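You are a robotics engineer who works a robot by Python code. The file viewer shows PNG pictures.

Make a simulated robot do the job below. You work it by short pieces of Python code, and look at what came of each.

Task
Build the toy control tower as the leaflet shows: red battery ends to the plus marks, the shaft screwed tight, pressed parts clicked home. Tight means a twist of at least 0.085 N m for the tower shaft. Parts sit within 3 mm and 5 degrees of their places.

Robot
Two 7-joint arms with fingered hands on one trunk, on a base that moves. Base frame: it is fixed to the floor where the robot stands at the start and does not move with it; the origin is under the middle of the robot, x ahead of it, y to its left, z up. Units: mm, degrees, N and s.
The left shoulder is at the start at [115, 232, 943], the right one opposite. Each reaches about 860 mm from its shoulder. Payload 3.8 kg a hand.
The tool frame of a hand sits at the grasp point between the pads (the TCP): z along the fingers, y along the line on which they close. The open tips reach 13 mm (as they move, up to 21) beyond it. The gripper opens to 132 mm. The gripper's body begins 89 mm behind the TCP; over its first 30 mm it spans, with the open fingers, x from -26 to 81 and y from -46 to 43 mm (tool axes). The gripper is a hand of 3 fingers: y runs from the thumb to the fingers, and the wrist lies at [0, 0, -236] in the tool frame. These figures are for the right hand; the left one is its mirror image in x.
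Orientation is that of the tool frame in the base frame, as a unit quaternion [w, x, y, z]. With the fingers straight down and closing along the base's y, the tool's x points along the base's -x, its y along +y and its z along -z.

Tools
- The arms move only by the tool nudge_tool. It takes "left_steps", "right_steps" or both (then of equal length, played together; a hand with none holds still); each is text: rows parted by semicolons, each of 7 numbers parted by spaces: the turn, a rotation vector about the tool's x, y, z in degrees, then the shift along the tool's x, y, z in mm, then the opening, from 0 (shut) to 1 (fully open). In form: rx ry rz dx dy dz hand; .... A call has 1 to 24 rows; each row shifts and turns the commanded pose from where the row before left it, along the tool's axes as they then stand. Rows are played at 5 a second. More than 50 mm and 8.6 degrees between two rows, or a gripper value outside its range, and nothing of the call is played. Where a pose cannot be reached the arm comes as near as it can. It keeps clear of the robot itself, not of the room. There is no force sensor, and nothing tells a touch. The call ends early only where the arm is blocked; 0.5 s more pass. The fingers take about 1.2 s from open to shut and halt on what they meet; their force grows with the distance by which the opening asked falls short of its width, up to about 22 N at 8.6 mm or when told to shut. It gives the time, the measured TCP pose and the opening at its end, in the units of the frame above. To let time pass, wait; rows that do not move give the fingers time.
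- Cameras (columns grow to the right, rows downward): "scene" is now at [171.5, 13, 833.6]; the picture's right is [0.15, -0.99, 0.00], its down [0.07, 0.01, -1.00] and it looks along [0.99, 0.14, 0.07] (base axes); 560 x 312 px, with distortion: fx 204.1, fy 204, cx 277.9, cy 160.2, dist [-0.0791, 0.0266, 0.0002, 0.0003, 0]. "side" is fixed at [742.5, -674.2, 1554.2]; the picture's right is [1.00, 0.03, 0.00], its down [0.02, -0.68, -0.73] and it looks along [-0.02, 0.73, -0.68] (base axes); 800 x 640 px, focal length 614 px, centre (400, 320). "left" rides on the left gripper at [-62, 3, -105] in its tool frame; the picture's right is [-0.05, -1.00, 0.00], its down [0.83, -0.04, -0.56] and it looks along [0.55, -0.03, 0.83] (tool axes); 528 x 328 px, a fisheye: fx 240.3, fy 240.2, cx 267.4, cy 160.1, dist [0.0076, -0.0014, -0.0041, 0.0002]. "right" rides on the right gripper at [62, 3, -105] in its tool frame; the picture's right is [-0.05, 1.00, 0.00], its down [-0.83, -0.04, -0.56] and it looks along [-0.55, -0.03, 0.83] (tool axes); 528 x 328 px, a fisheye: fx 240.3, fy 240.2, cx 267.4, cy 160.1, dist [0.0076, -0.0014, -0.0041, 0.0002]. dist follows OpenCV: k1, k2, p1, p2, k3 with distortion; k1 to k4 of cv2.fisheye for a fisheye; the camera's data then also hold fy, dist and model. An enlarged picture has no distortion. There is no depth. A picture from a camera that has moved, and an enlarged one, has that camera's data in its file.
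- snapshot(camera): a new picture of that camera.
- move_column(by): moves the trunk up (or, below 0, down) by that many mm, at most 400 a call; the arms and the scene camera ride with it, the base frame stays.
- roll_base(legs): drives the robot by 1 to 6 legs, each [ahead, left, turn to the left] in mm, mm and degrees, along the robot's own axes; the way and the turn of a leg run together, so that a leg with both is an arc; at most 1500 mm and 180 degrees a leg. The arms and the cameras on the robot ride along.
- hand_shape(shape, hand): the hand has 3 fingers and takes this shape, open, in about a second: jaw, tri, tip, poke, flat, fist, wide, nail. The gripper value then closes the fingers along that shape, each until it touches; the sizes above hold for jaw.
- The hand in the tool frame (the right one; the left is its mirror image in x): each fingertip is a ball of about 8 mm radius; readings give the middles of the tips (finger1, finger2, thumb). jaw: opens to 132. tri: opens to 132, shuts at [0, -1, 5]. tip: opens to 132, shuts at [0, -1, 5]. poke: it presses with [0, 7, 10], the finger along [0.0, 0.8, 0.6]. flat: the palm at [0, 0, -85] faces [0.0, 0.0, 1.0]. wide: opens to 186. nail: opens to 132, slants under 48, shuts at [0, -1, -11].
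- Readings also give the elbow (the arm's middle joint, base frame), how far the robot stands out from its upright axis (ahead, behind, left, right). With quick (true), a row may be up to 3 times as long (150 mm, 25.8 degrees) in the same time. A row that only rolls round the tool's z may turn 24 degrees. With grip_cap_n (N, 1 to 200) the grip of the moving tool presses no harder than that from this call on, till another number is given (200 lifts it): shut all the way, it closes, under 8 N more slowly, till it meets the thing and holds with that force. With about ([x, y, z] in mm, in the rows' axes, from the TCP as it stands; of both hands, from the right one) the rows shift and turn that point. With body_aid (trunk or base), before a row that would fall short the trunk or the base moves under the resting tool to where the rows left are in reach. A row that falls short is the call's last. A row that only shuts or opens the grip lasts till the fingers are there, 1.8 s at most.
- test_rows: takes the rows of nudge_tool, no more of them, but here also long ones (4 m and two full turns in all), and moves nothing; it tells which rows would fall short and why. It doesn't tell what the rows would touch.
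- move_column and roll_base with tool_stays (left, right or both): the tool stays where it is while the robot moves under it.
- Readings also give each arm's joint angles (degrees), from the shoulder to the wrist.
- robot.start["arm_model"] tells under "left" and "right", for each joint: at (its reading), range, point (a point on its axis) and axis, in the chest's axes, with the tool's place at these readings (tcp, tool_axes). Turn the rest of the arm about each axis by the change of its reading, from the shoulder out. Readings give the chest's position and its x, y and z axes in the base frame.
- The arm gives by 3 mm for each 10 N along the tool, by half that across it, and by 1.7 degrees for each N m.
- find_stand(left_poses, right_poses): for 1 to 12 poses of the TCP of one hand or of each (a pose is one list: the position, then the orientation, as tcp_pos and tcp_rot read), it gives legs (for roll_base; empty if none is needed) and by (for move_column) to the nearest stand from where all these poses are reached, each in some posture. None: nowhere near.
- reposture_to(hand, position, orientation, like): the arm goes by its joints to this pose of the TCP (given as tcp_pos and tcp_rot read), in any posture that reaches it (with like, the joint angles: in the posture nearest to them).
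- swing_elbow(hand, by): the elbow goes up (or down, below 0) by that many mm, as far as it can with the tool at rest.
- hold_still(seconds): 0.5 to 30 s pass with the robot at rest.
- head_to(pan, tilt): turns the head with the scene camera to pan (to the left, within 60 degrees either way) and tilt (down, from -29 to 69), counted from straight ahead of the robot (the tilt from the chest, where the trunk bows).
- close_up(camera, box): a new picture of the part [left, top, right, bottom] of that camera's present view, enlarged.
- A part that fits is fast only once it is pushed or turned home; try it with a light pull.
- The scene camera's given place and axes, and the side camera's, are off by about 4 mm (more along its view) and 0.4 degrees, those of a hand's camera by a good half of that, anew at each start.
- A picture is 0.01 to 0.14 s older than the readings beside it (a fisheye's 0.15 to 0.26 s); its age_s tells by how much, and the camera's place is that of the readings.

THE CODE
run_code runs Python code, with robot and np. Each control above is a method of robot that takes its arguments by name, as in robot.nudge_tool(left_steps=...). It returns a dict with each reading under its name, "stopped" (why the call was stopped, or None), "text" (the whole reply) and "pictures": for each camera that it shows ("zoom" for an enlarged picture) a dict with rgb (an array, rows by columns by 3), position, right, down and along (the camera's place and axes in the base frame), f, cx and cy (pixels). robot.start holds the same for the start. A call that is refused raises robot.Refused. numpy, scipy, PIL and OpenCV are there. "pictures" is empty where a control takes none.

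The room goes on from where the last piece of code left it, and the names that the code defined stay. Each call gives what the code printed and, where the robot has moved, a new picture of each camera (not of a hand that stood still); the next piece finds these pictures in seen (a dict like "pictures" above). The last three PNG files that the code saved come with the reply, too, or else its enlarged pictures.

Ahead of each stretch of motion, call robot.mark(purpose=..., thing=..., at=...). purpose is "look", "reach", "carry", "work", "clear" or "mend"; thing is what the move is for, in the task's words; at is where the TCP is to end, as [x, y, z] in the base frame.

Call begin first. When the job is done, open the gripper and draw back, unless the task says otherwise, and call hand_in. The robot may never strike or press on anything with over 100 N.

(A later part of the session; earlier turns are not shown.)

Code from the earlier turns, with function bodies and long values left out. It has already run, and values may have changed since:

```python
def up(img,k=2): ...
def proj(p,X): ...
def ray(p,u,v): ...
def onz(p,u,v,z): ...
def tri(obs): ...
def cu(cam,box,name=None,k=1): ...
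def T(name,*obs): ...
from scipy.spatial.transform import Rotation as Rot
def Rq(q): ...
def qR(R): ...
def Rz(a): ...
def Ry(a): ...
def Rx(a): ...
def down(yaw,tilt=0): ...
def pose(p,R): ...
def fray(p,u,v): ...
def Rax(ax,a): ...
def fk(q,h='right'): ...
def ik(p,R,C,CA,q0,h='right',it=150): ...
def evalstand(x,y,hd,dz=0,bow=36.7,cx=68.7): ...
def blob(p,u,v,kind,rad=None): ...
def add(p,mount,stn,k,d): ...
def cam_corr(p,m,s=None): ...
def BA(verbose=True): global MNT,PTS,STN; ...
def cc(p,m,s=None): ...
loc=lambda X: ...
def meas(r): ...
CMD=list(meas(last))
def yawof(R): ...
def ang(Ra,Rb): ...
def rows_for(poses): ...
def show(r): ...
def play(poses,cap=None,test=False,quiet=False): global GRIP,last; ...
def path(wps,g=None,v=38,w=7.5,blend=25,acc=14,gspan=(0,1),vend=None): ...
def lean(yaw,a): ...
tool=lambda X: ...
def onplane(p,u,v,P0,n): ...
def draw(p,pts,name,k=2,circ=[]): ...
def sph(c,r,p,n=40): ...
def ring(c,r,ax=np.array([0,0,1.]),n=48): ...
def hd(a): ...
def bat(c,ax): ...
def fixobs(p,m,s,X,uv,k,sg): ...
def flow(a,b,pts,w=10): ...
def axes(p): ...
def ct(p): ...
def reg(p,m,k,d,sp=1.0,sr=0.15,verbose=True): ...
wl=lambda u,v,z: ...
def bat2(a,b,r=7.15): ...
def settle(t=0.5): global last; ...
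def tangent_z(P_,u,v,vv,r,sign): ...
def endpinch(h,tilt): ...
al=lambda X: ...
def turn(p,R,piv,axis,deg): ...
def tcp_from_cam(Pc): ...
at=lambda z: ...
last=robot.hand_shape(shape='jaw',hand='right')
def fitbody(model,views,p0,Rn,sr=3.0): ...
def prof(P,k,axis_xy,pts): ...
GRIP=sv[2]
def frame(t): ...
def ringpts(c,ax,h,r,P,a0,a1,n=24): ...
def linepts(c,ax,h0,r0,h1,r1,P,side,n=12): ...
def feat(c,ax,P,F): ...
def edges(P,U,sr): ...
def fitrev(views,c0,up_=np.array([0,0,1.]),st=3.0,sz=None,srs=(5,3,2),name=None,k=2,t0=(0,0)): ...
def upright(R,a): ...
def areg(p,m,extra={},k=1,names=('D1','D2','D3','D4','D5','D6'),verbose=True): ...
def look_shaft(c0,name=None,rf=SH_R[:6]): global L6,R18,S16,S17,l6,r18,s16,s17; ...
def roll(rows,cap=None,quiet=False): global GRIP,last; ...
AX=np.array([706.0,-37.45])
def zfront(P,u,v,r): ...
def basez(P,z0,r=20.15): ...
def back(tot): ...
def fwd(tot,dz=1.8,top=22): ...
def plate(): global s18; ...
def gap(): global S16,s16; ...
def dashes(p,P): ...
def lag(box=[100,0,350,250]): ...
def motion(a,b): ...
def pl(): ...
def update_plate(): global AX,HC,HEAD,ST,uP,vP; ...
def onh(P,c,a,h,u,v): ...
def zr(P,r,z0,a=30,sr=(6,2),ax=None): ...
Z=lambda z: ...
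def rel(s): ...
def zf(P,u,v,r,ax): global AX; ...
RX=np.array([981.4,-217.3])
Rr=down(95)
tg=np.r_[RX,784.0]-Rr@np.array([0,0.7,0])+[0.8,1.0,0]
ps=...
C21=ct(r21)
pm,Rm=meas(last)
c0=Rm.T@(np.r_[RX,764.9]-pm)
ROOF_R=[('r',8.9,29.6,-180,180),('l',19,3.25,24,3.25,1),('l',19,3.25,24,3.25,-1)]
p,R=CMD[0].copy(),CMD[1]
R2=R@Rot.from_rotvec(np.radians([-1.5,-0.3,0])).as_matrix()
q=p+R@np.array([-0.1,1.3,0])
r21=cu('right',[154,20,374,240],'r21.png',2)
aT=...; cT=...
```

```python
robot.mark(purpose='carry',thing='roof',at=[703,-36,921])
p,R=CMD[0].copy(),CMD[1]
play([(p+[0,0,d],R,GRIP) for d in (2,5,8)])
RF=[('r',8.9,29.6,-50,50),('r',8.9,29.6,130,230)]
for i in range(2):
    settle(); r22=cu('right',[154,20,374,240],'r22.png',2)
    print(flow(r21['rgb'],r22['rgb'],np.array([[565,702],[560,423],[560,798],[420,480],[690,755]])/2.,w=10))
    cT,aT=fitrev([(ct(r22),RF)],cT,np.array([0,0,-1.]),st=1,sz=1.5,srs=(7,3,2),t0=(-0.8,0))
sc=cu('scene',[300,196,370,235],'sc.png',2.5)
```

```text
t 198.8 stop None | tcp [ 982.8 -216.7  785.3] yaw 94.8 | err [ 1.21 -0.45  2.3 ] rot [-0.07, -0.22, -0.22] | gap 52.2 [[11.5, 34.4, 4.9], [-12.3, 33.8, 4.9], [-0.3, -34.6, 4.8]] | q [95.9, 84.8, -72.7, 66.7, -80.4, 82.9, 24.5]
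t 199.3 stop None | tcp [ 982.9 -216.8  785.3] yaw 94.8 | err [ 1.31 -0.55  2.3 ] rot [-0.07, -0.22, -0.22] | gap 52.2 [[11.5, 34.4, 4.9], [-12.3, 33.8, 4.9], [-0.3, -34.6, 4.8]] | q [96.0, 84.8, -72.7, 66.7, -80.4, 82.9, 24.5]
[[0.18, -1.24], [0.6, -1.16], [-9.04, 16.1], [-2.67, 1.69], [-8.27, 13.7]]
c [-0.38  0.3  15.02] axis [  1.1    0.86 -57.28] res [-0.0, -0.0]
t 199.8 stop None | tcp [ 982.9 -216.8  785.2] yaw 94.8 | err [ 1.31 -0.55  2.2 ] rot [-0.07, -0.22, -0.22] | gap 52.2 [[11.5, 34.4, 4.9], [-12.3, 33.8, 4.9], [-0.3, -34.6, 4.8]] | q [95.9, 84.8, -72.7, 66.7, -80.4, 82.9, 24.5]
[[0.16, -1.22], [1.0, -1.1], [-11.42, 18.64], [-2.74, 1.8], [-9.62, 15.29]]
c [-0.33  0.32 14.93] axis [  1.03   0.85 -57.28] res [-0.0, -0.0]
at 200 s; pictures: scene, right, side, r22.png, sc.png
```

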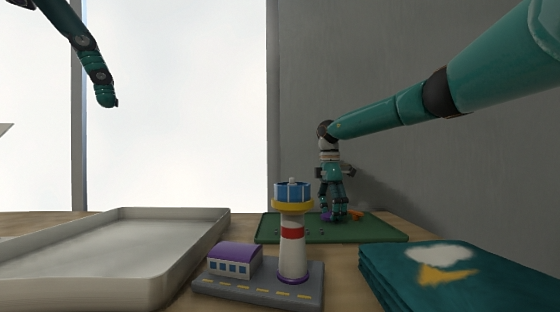

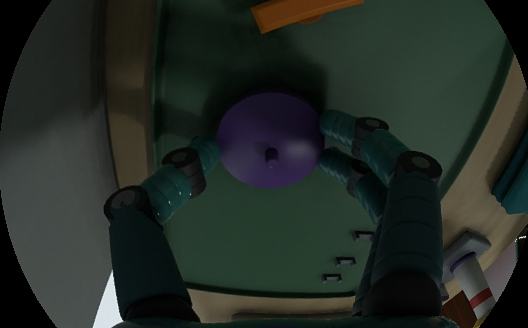

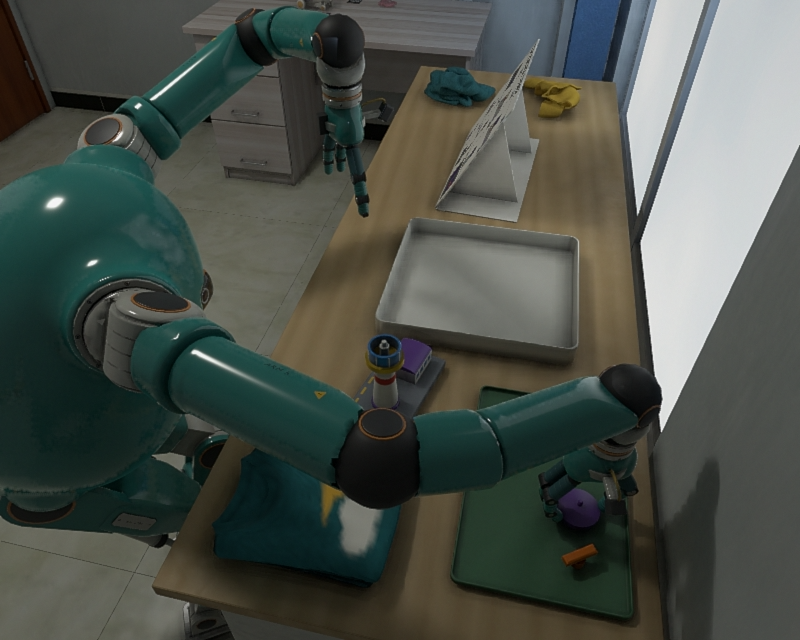

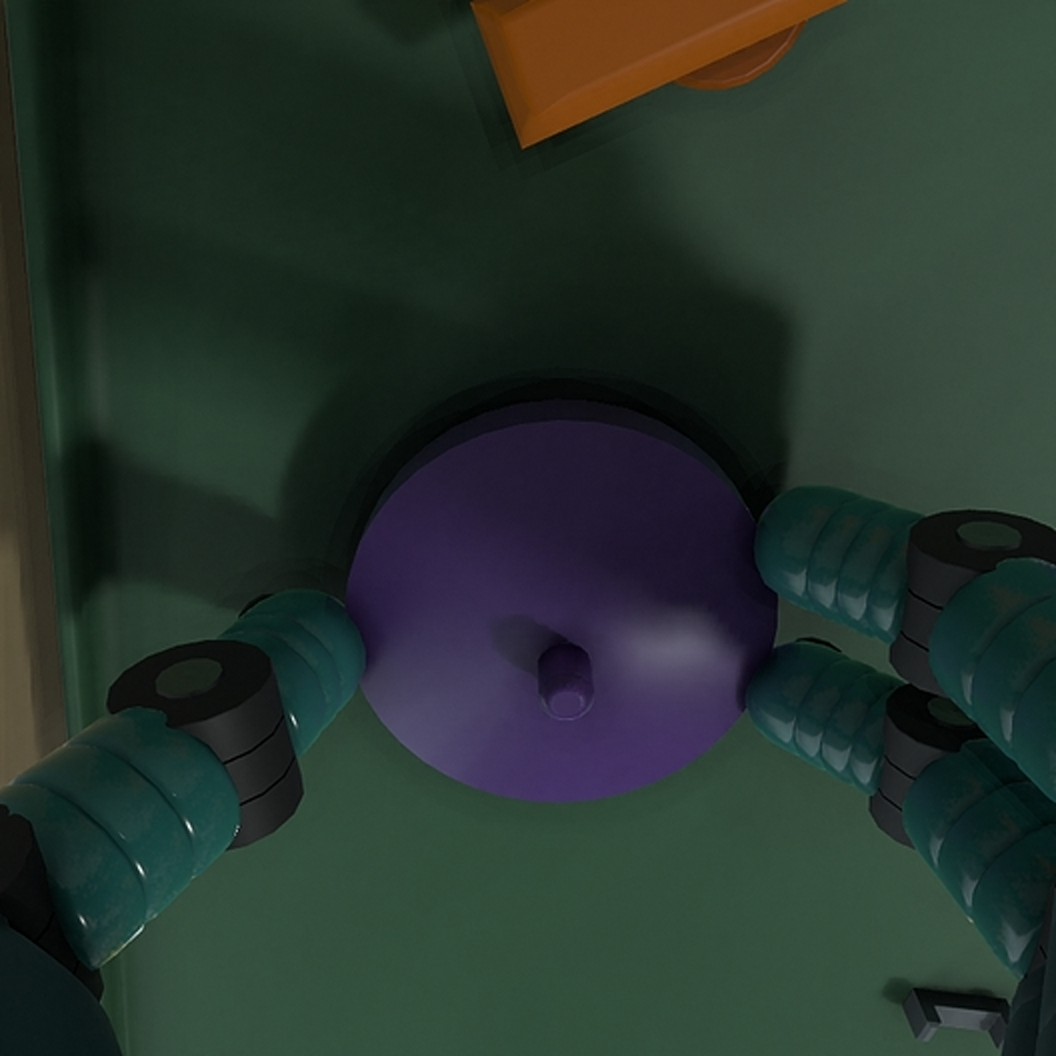

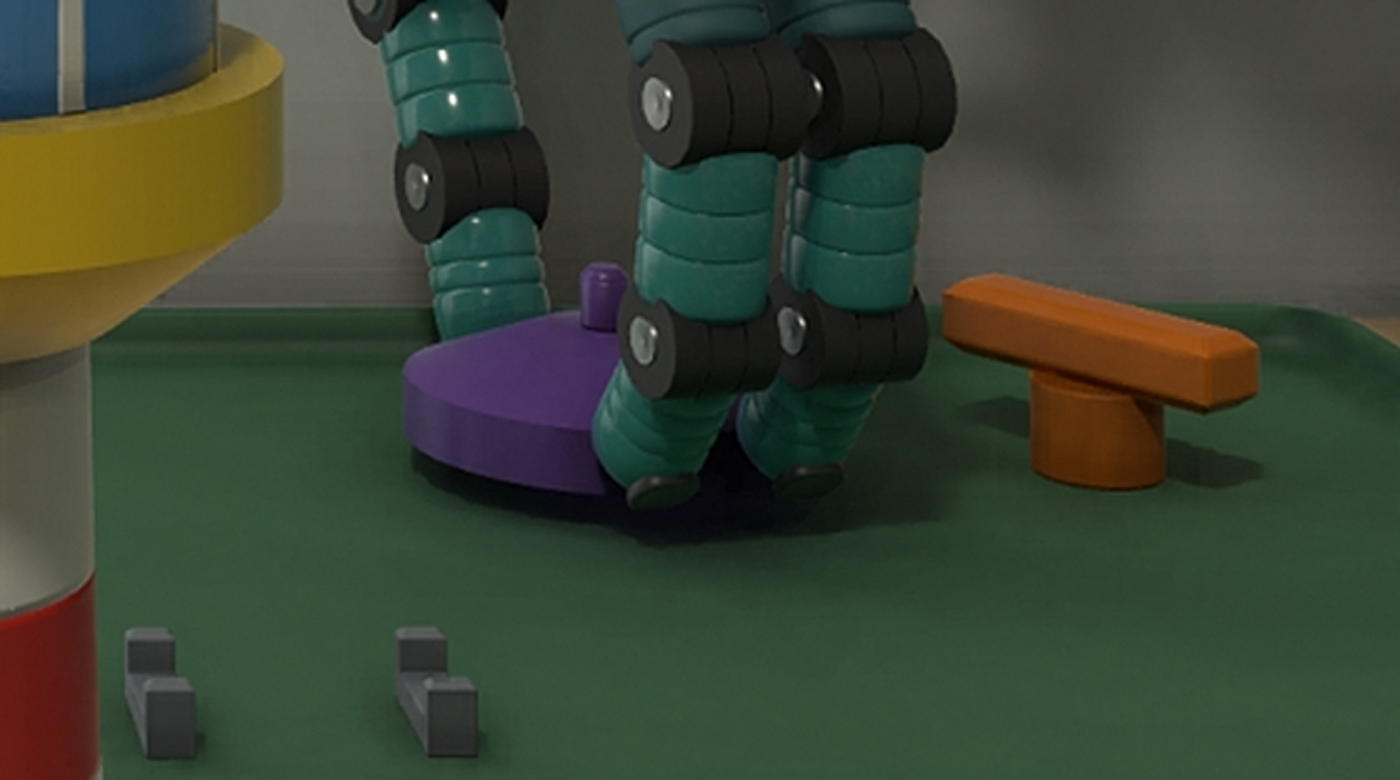

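```python
rb_=np.array([-0.3,0.3,14.7]); ra_=np.array([0.8,0.85,-57.3]); ra_/=np.linalg.norm(ra_)
Rp=upright(down(95),ra_)
tg=np.r_[AX,920.5]-Rp@rb_-np.array([0.3,-0.3,0.3])
p,R=CMD[0].copy(),CMD[1]
ps=path([(p+[0,0,35],R),(np.array([800,-99,953.]),Rp),(np.r_[tg[:2],953],Rp),(tg,Rp)],v=30,w=8,blend=20,acc=7,vend=5)
print(len(ps))
for a in ps[-9:]: print(a[0])
play(ps); settle()
r22=cu('right',[154,20,374,240],'r22.png',2)
sc=cu('scene',[225,140,365,218],'sc.png',2.5)
l7=cu('left',[400,125,500,195],'l7.png',2)
```

```text
19
[ 815.67 -109.12  941.35]
[793.46 -94.72 951.66]
[769.13 -78.86 953.  ]
[745.66 -63.56 953.  ]
[726.11 -50.81 953.  ]
[712.36 -41.84 950.88]
[704.66 -36.82 946.36]
[703.35 -35.96 939.01]
[703.35 -35.96 934.9 ]
t 204.1 stop None | tcp [703.1 -36.8 936.6] yaw 94.6 | err [-0.25 -0.84  1.7 ] rot [-0.3, -0.02, -0.38] | gap 52.3 [[11.5, 34.4, 4.9], [-12.3, 33.8, 4.9], [-0.3, -34.6, 4.8]] | q [119.7, 87.4, -63.2, 128.0, -66.1, 98.0, 91.2]
t 204.6 stop None | tcp [703.1 -36.8 936.5] yaw 94.6 | err [-0.25 -0.84  1.6 ] rot [-0.3, -0.02, -0.38] | gap 52.3 [[11.5, 34.4, 4.9], [-12.3, 33.8, 4.9], [-0.3, -34.6, 4.8]] | q [119.7, 87.4, -63.2, 128.0, -66.1, 98.0, 91.2]
at 205 s; pictures: scene, right, side, r22.png, sc.png, l7.png
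```

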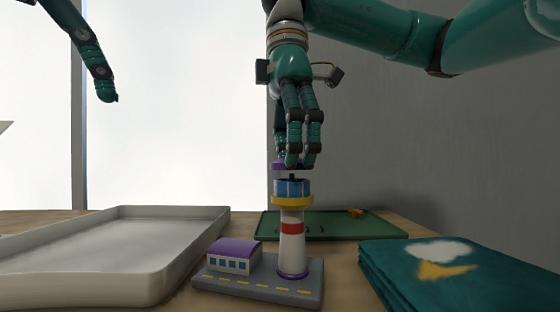

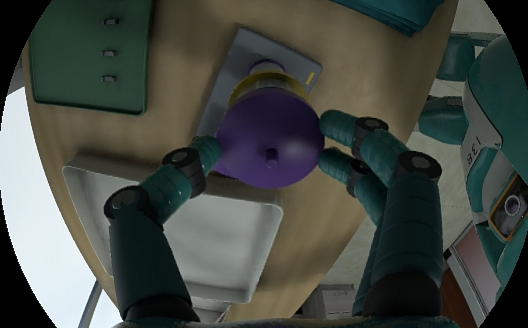

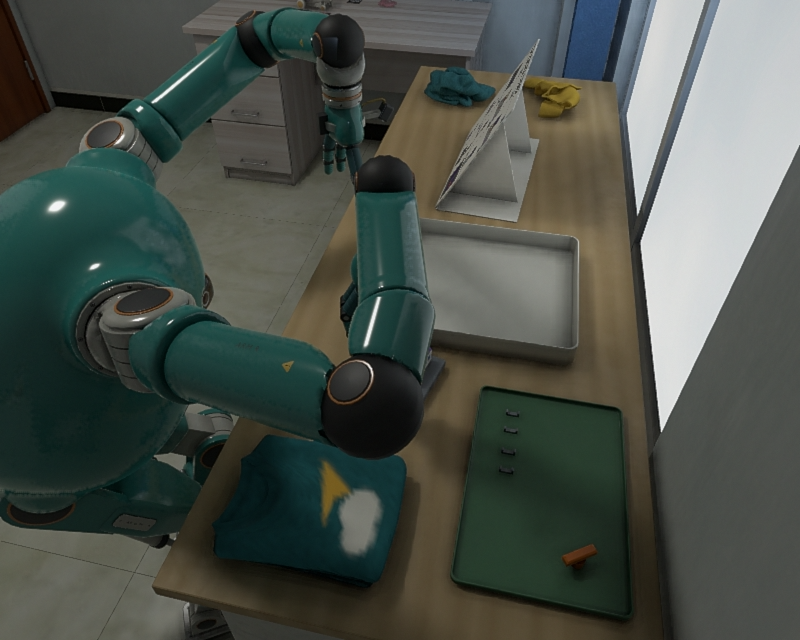

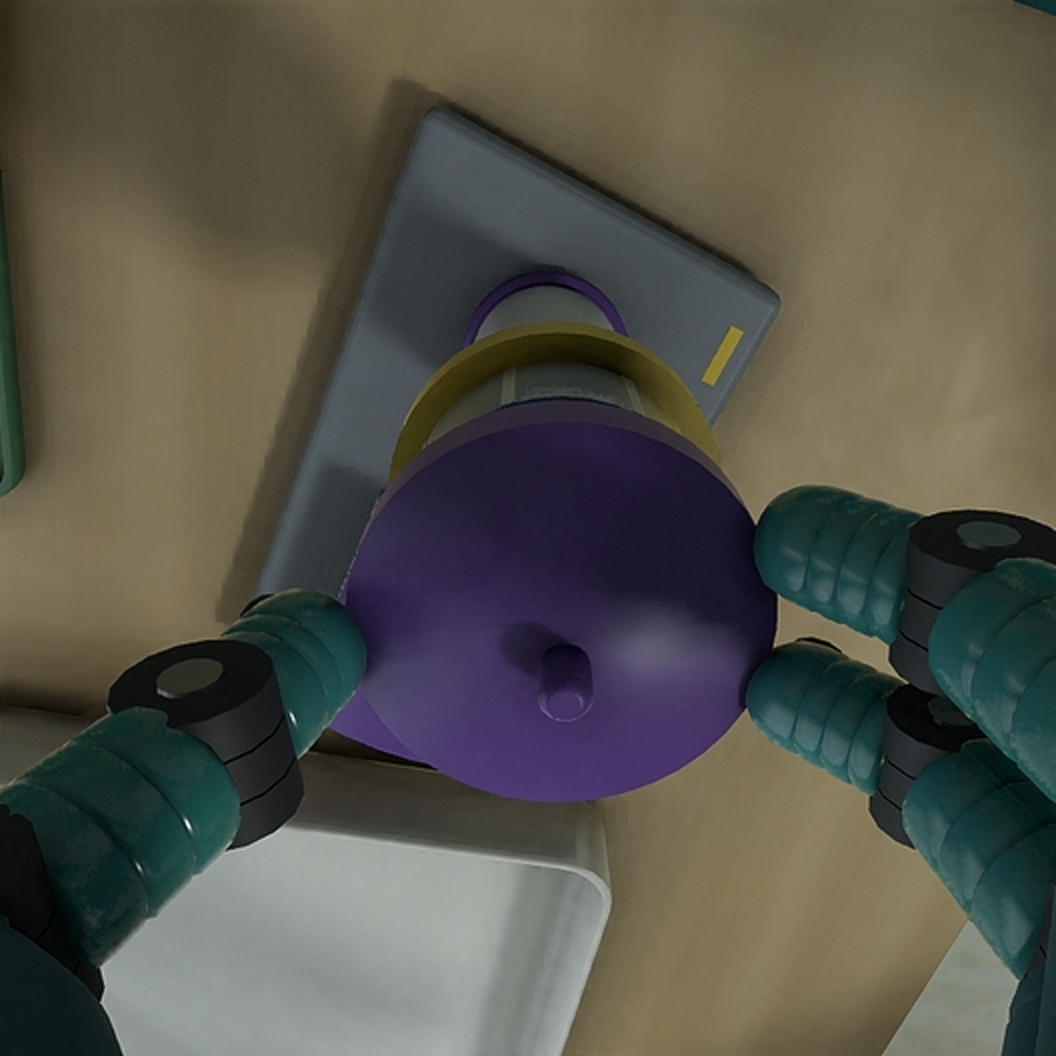

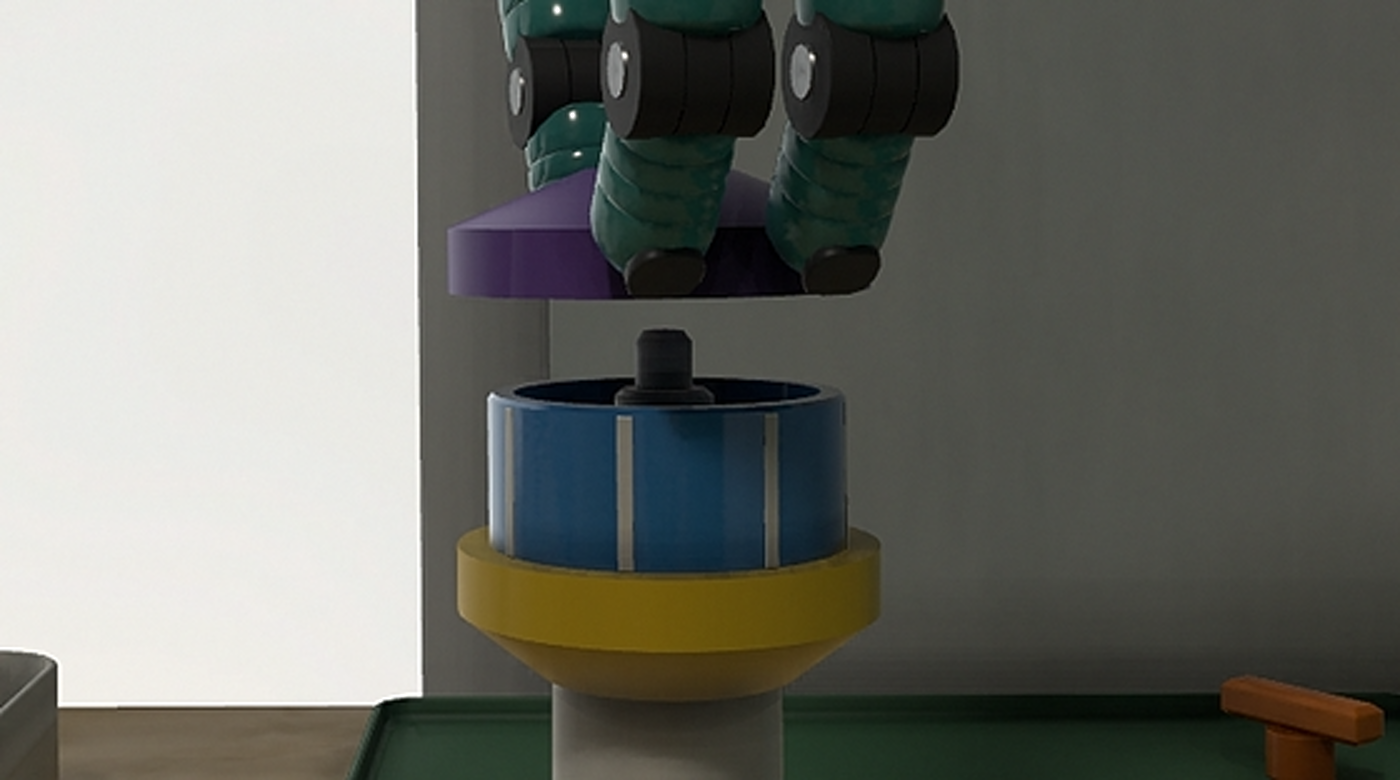

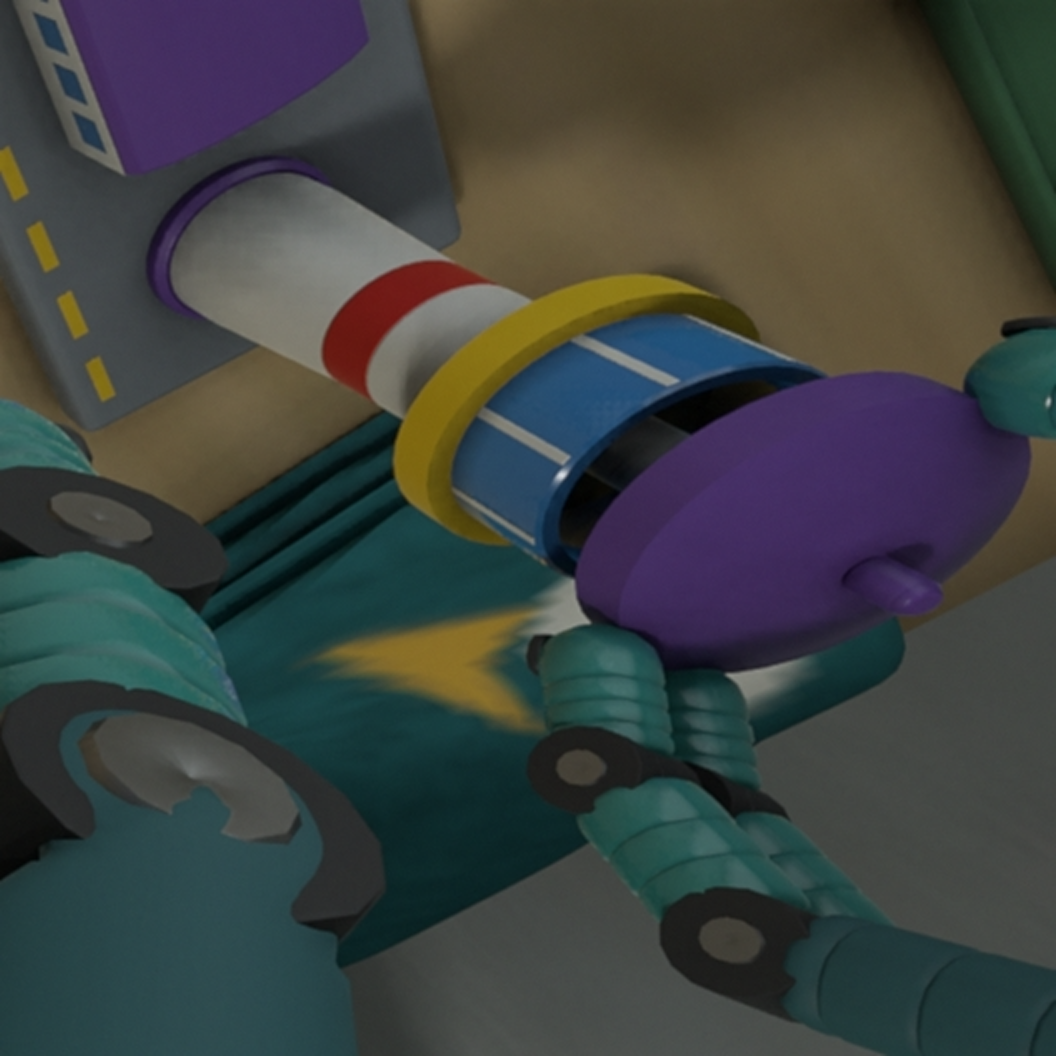

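```python
SC=cc(sc,'scene'); L7=cc(l7,'left'); R22=cc(r22,'right')
prof(SC,2.5,AX,{'pin':((637,360),(692,360)),'pintop':((642,330),(688,330)),'flange':((458,575),(881,575)),'shaft':((552,740),(783,740)),'roofL-pin':((448,260),(664,260)),'roofbot':((448,294),(664,294)),'cabtop':((488,394),(846,394)),'step3top':((617,389),(712,389))})
CAB_L=[('r',9.3,29.7,-90,90),('r',18.4,29.7,-75,75),('r',18.4,24.7,-60,60)]
def two(P,Fa,ca,Fb,cb,sz=0.05):
    a,_=fitrev([(P,Fa)],ca,st=0.02,sz=sz,srs=(8,4,2),name='f'); b,ax=fitrev([(P,Fb)],cb,st=0.02,sz=sz,srs=(8,4,2),name='g'); print('   roof - tower',(b-a)[:2]); return a,b
print('left'); two(L7,CAB_L,np.r_[AX,869.1],[('r',0,29.6,-70,70),('r',8.9,29.6,-70,70),('r',8.9,29.6,130,230)],np.r_[AX,921.3])
print('right'); two(R22,[('r',9.3,29.7,-60,60),('r',18.4,24.7,-35,35)],np.r_[AX,869.1],RF,np.r_[AX,921.3])
```

```text
pin dia 7.7 z 912.6 h 147.7 c [703.11 -36.26]
pintop dia 6.4 z 916.8 h 151.9 c [703.09 -36.36]
flange dia 59.1 z 882.5 h 117.6 c [703.06 -36.47]
shaft dia 32.3 z 859.4 h 94.5 c [703.14 -36.15]
roofL-pin dia 30.4 z 926.7 h 161.8 c [706.64 -21.54]
roofbot dia 30.4 z 921.9 h 157.0 c [706.65 -21.5 ]
cabtop dia 50.0 z 907.8 h 142.9 c [703.08 -36.41]
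step3top dia 13.3 z 908.5 h 143.6 c [703.12 -36.22]
left
c [703.1  -37.78 869.1 ] axis [-0.  -0.  57.3] res [0.0, 0.3, -0.7]
c [703.29 -35.33 924.05] axis [-0.   0.  57.3] res [-0.2, 0.2, 0.0]
   roof - tower [0.19 2.46]
right
c [703.98 -37.81 869.1 ] axis [ 0.  -0.  57.3] res [1.1, -0.2]
c [704.56 -35.86 920.21] axis [-0.   0.  57.3] res [0.0, -0.0]
   roof - tower [0.59 1.95]
at 205 s; pictures: f0.png, g0.png
```

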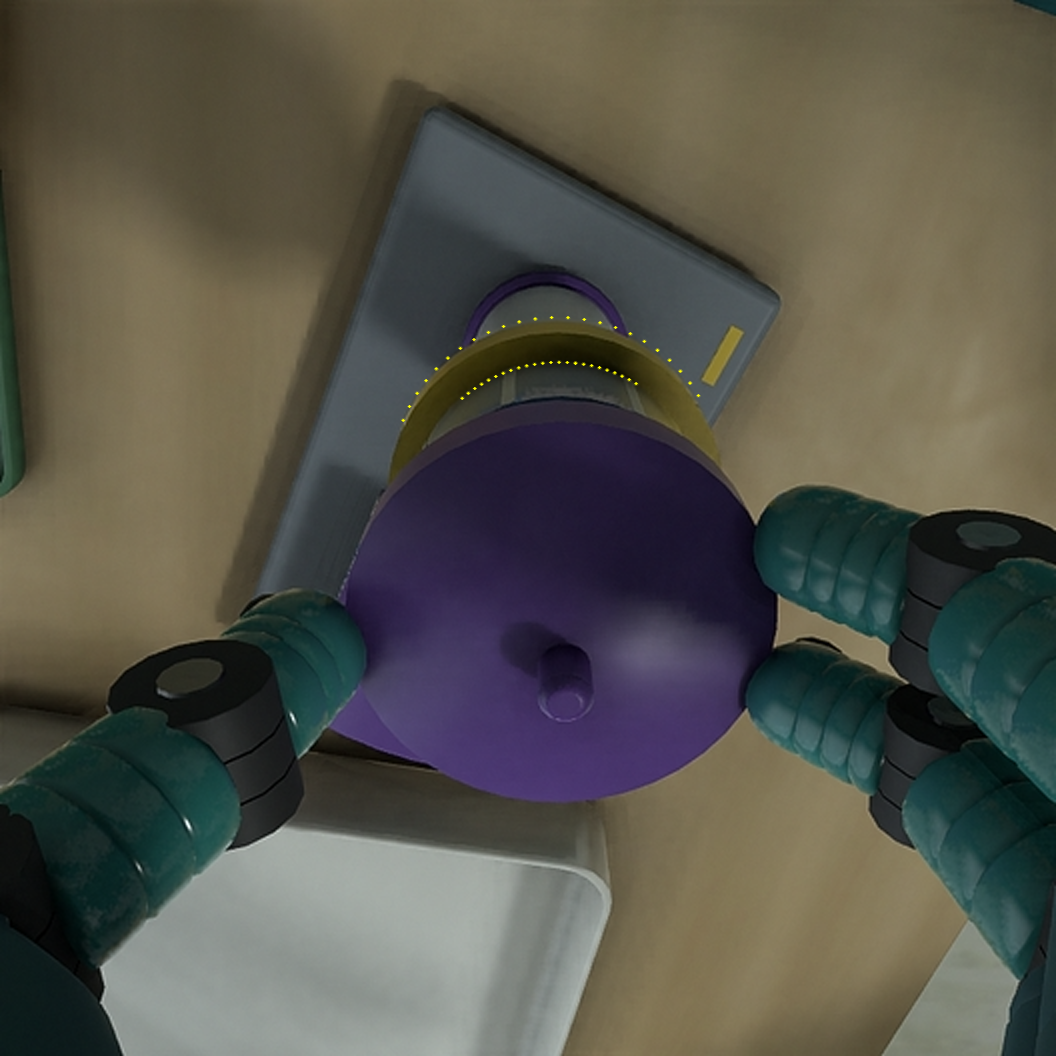

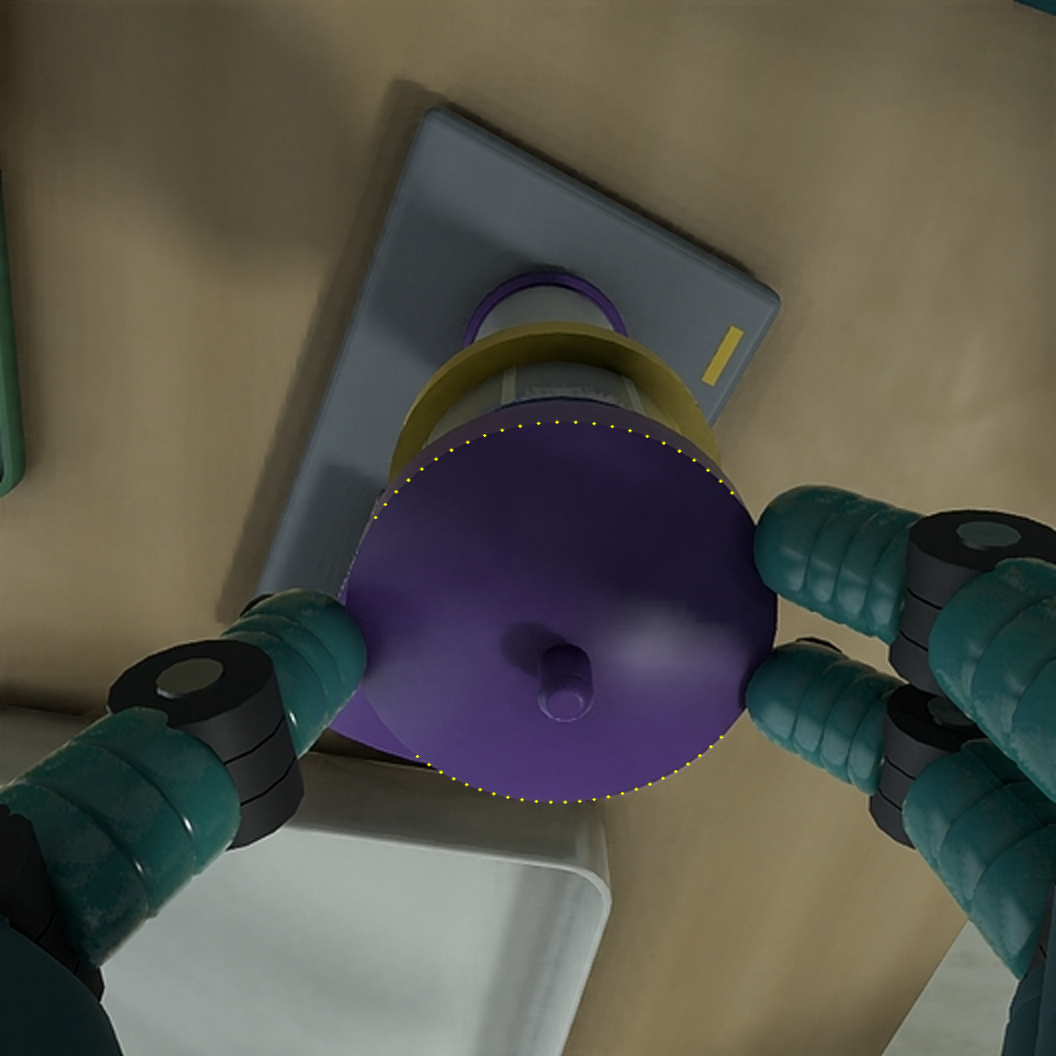

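```python
p,R=CMD[0].copy(),CMD[1]
q=p+[-0.6,-0.5,0]
play([(q+[0,0,-d],R,GRIP) for d in (2,4.5,7,9,10)]); settle()
r23=cu('right',[154,20,374,240])
sc=cu('scene',[245,150,339,203],'sc.png',2.5); SC=cc(sc,'scene')
cT,aT=fitrev([(ct(r22),RF)],cT,np.array([0,0,-1.]),st=1,sz=1.5,srs=(7,3,2),t0=(-0.8,0))
cT,aT=fitrev([(ct(r23),RF)],cT,np.array([0,0,-1.]),st=1,sz=1.5,srs=(7,3,2),t0=(-0.8,0))
```

```text
t 205.7 stop None | tcp [702.5 -37.7 926.6] yaw 94.6 | err [-0.25 -1.24  1.7 ] rot [-0.14, -0.01, -0.38] | gap 52.2 [[11.5, 34.4, 4.9], [-12.3, 33.8, 4.9], [-0.3, -34.6, 4.8]] | q [118.5, 87.7, -63.5, 129.3, -67.3, 96.7, 91.6]
t 206.2 stop None | tcp [702.5 -37.7 926.7] yaw 94.6 | err [-0.25 -1.24  1.8 ] rot [-0.14, -0.01, -0.38] | gap 52.2 [[11.5, 34.4, 4.9], [-12.3, 33.8, 4.9], [-0.3, -34.6, 4.8]] | q [118.5, 87.7, -63.5, 129.3, -67.3, 96.7, 91.5]
c [-0.53  0.26 15.11] axis [  0.81   0.88 -57.29] res [0.0, 0.0]
c [-0.92 -0.13 15.24] axis [  2.11   0.85 -57.25] res [0.0, -0.0]
at 206 s; pictures: scene, right, side, sc.png
```

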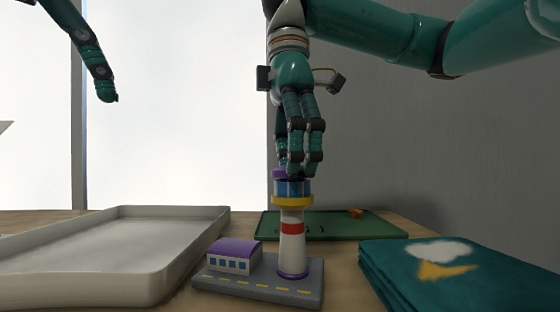

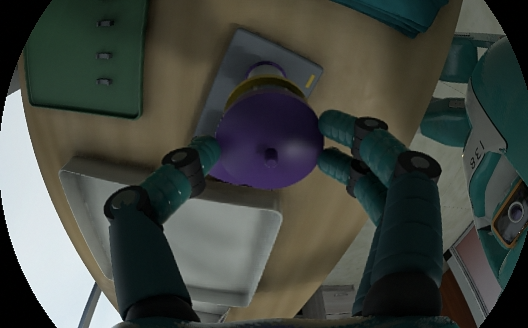

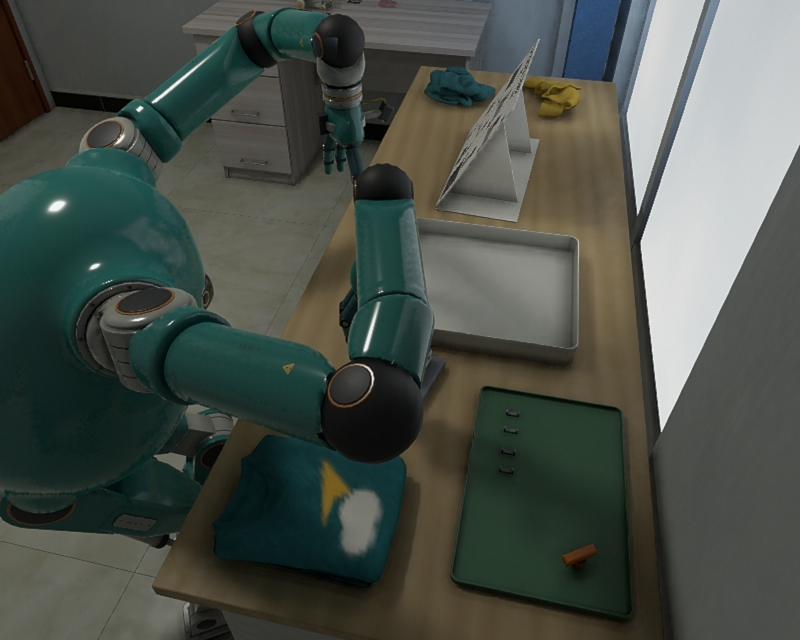

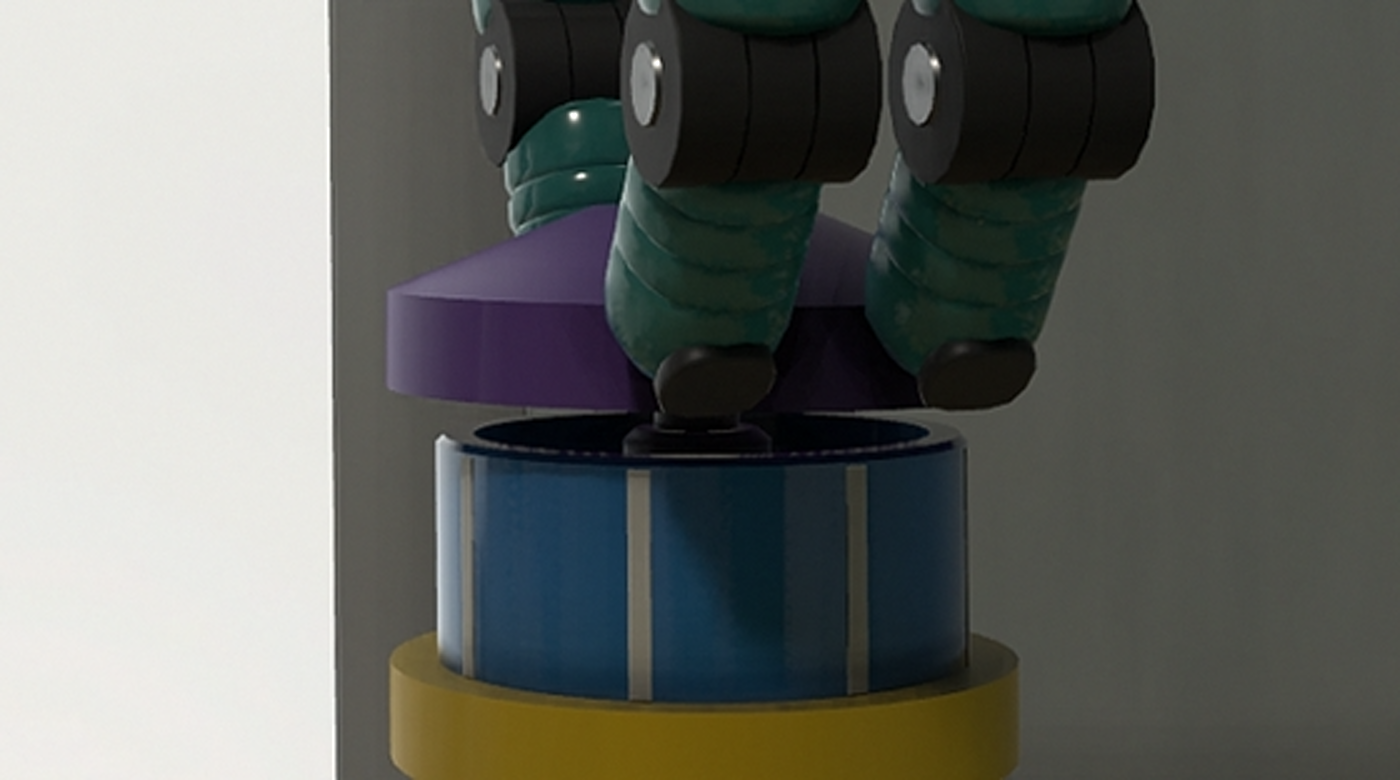

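```python
robot.mark(purpose='work',thing='roof',at=[702.5,-36.3,915])
p,R=CMD[0].copy(),CMD[1]
q=p+R@np.array([-0.3,-0.3,0])
play([(q+[0,0,-d],R,0.25) for d in (2,4,6,8,9.8,9.8)],cap=22); settle()
BXs=[245,150,339,203]
sA=cu('scene',BXs,'sA.png',2.5); SC=cc(sA,'scene')
r24=cu('right',[154,20,374,240],'r24.png',2)
l7=cu('left',[400,125,500,195],'l7.png',2)
```

```text
t 207.5 stop None | tcp [703.4 -35.4 921.4] yaw 94.5 | err [0.38 0.74 6.31] rot [-0.22, -0.1, -0.54] | gap 50.8 [[12.2, 32.6, 5.3], [-12.3, 33.8, 4.9], [0.0, -34.8, 3.1]] | q [117.7, 87.4, -63.8, 129.3, -68.2, 96.3, 91.5]
t 208.0 stop None | tcp [703.4 -35.4 921.3] yaw 94.5 | err [0.38 0.74 6.21] rot [-0.22, -0.1, -0.54] | gap 50.8 [[12.2, 32.6, 5.3], [-12.3, 33.8, 4.9], [0.0, -34.8, 3.1]] | q [117.7, 87.4, -63.7, 129.3, -68.1, 96.3, 91.5]
at 208 s; pictures: scene, right, side, sA.png, r24.png, l7.png
```

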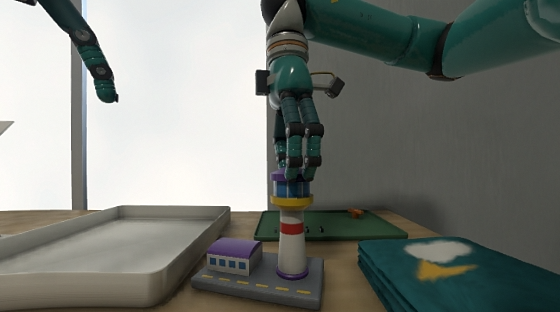

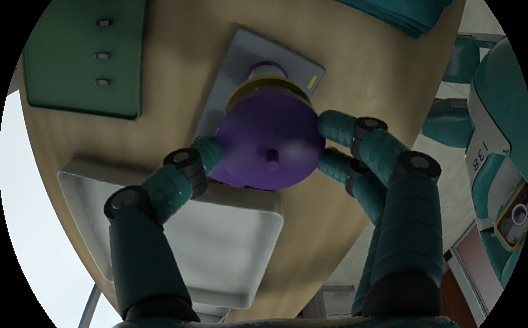

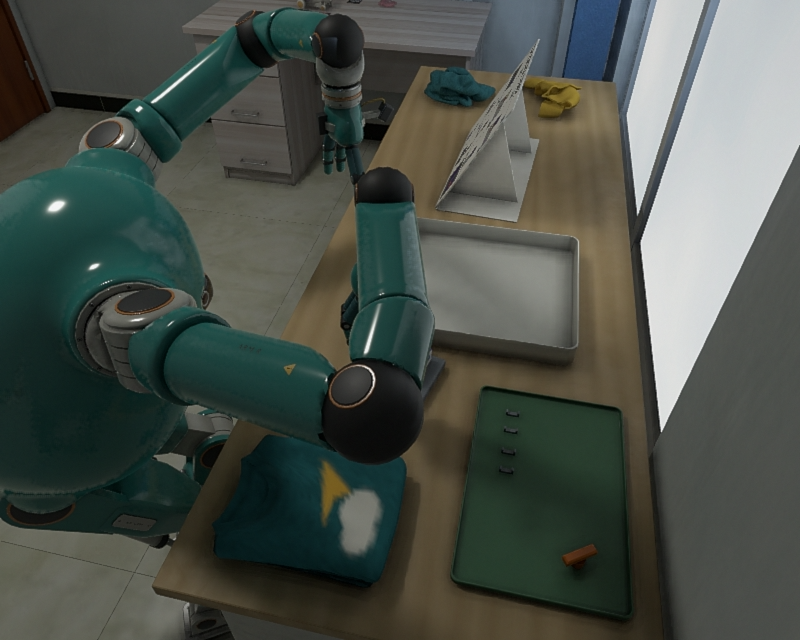

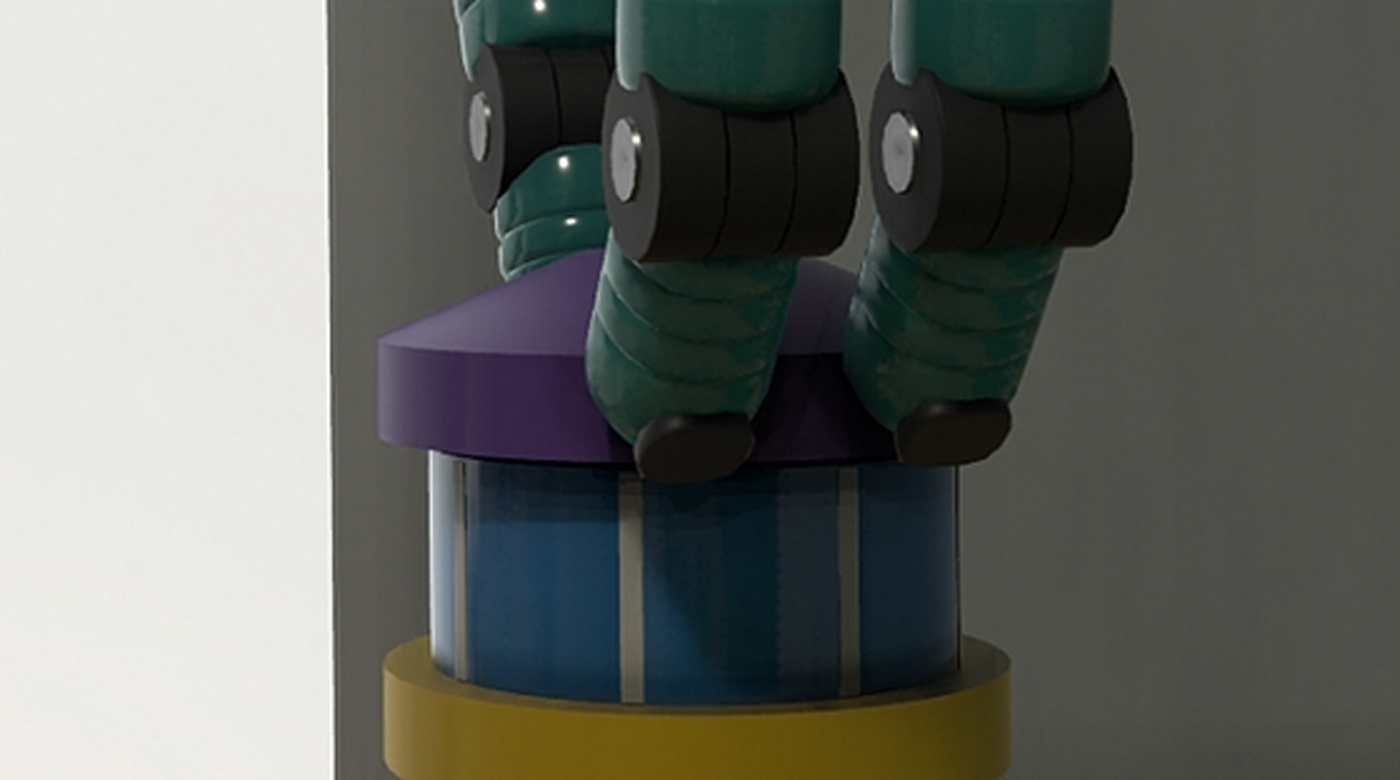

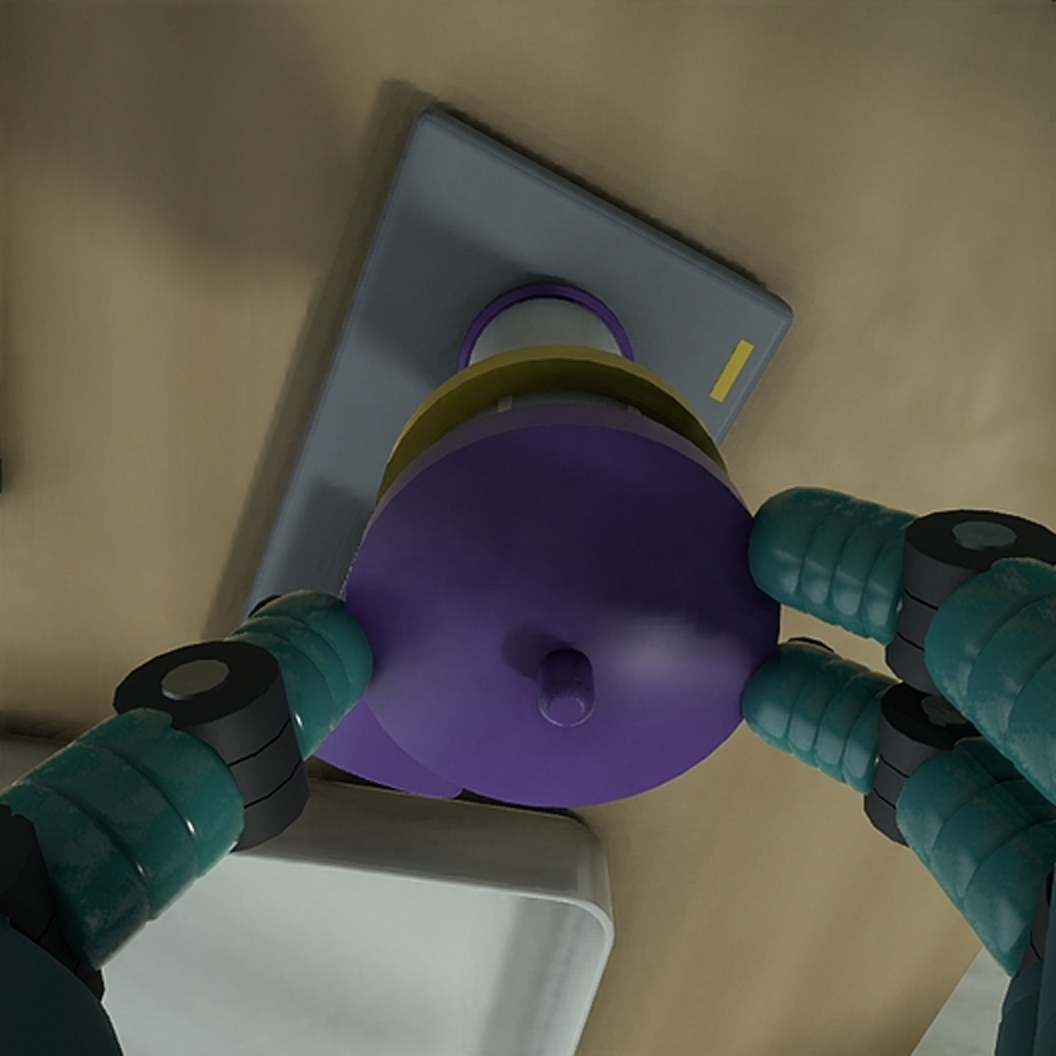

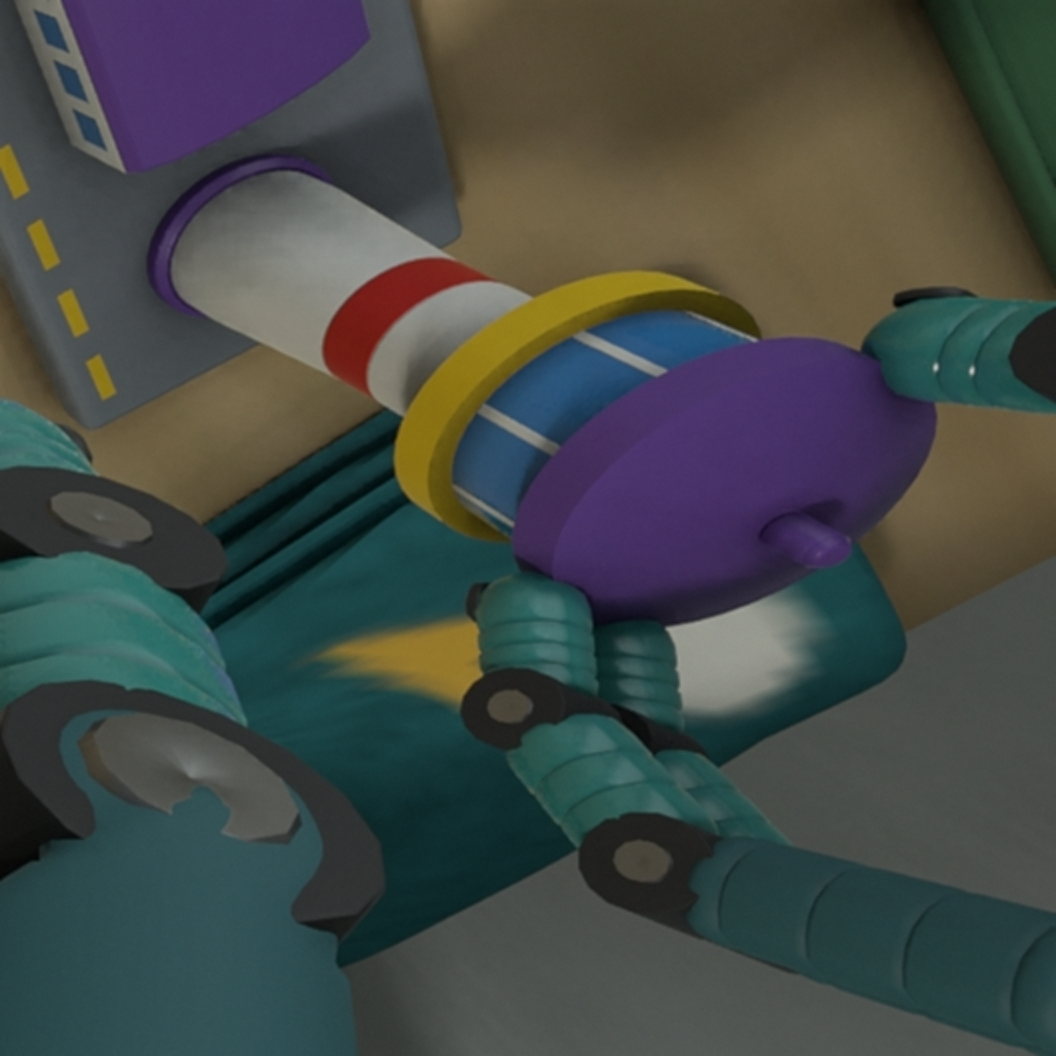

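```python
prof(SC,2.5,AX,{'roofbot':((379,440),(692,440)),'rimtop':((378,343),(692,343)),'flange top':((384,666),(1011,661))})
print('front bottom',zfront(SC,560/2.5,463/2.5,29.5))
pts=np.array([[380,345],[381,440],[520,463],[630,700],[850,695],[386,668],[690,480],[950,462]])/2.5
def rel(s):
    f=np.array(flow(sA['rgb'],s['rgb'],pts,w=8))*(-0.235); print('   up mm: roof',f[:3,1].round(2),'cab',f[3:6,1].round(2),'finger',f[6:,1].round(2))
    return f[:2,1].mean()-f[3:6,1].mean()
p,R=CMD[0].copy(),CMD[1]
Z=lambda z:(np.r_[p[:2],z],R,0.25)
for zs in ([918,920,921],[921.8],[922.5]):
    play([Z(z) for z in zs]); sB=cu('scene',BXs,'sB.png',2.5)
    if rel(sB)>0.35: break
```

```text
roofbot dia 29.7 z 907.8 h 142.9 c [706.56 -21.8 ]
rimtop dia 29.8 z 917.0 h 152.1 c [706.55 -21.84]
flange top dia 59.1 z 886.6 h 121.7 c [703.09 -36.37]
front bottom 908.4334006476736
t 208.7 stop None | tcp [703.1 -36.1 923.3] yaw 94.6 | err [0.08 0.04 2.3 ] rot [-0.39, 0.06, -0.46] | gap 50.6 [[12.2, 32.6, 5.3], [-11.9, 33.6, 5.8], [0.0, -32.9, 2.8]] | q [117.9, 87.4, -63.6, 129.2, -67.8, 96.6, 91.5]
   up mm: roof [0.29 0.29 0.33] cab [0.31 0.35 0.23] finger [2.17 1.87]
t 209.2 stop None | tcp [703.1 -36.  923.6] yaw 94.6 | err [0.08 0.14 1.8 ] rot [-0.39, 0.06, -0.46] | gap 50.1 [[12.2, 32.6, 5.3], [-11.9, 33.6, 5.8], [0.0, -32.9, 2.8]] | q [117.9, 87.4, -63.6, 129.1, -67.8, 96.6, 91.5]
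   up mm: roof [0.31 0.27 0.35] cab [0.3  0.36 0.24] finger [2.34 2.02]
t 209.5 stop None | tcp [703.  -36.2 923.8] yaw 94.6 | err [-0.02 -0.06  1.3 ] rot [-0.46, -0.03, -0.45] | gap 50.1 [[12.2, 32.6, 5.3], [-11.9, 33.6, 5.8], [0.0, -32.9, 2.8]] | q [117.9, 87.5, -63.5, 129.2, -67.7, 96.6, 91.5]
   up mm: roof [0.3  0.28 0.34] cab [0.29 0.34 0.21] finger [2.34 1.99]
at 210 s; pictures: scene, side, sB.png
```

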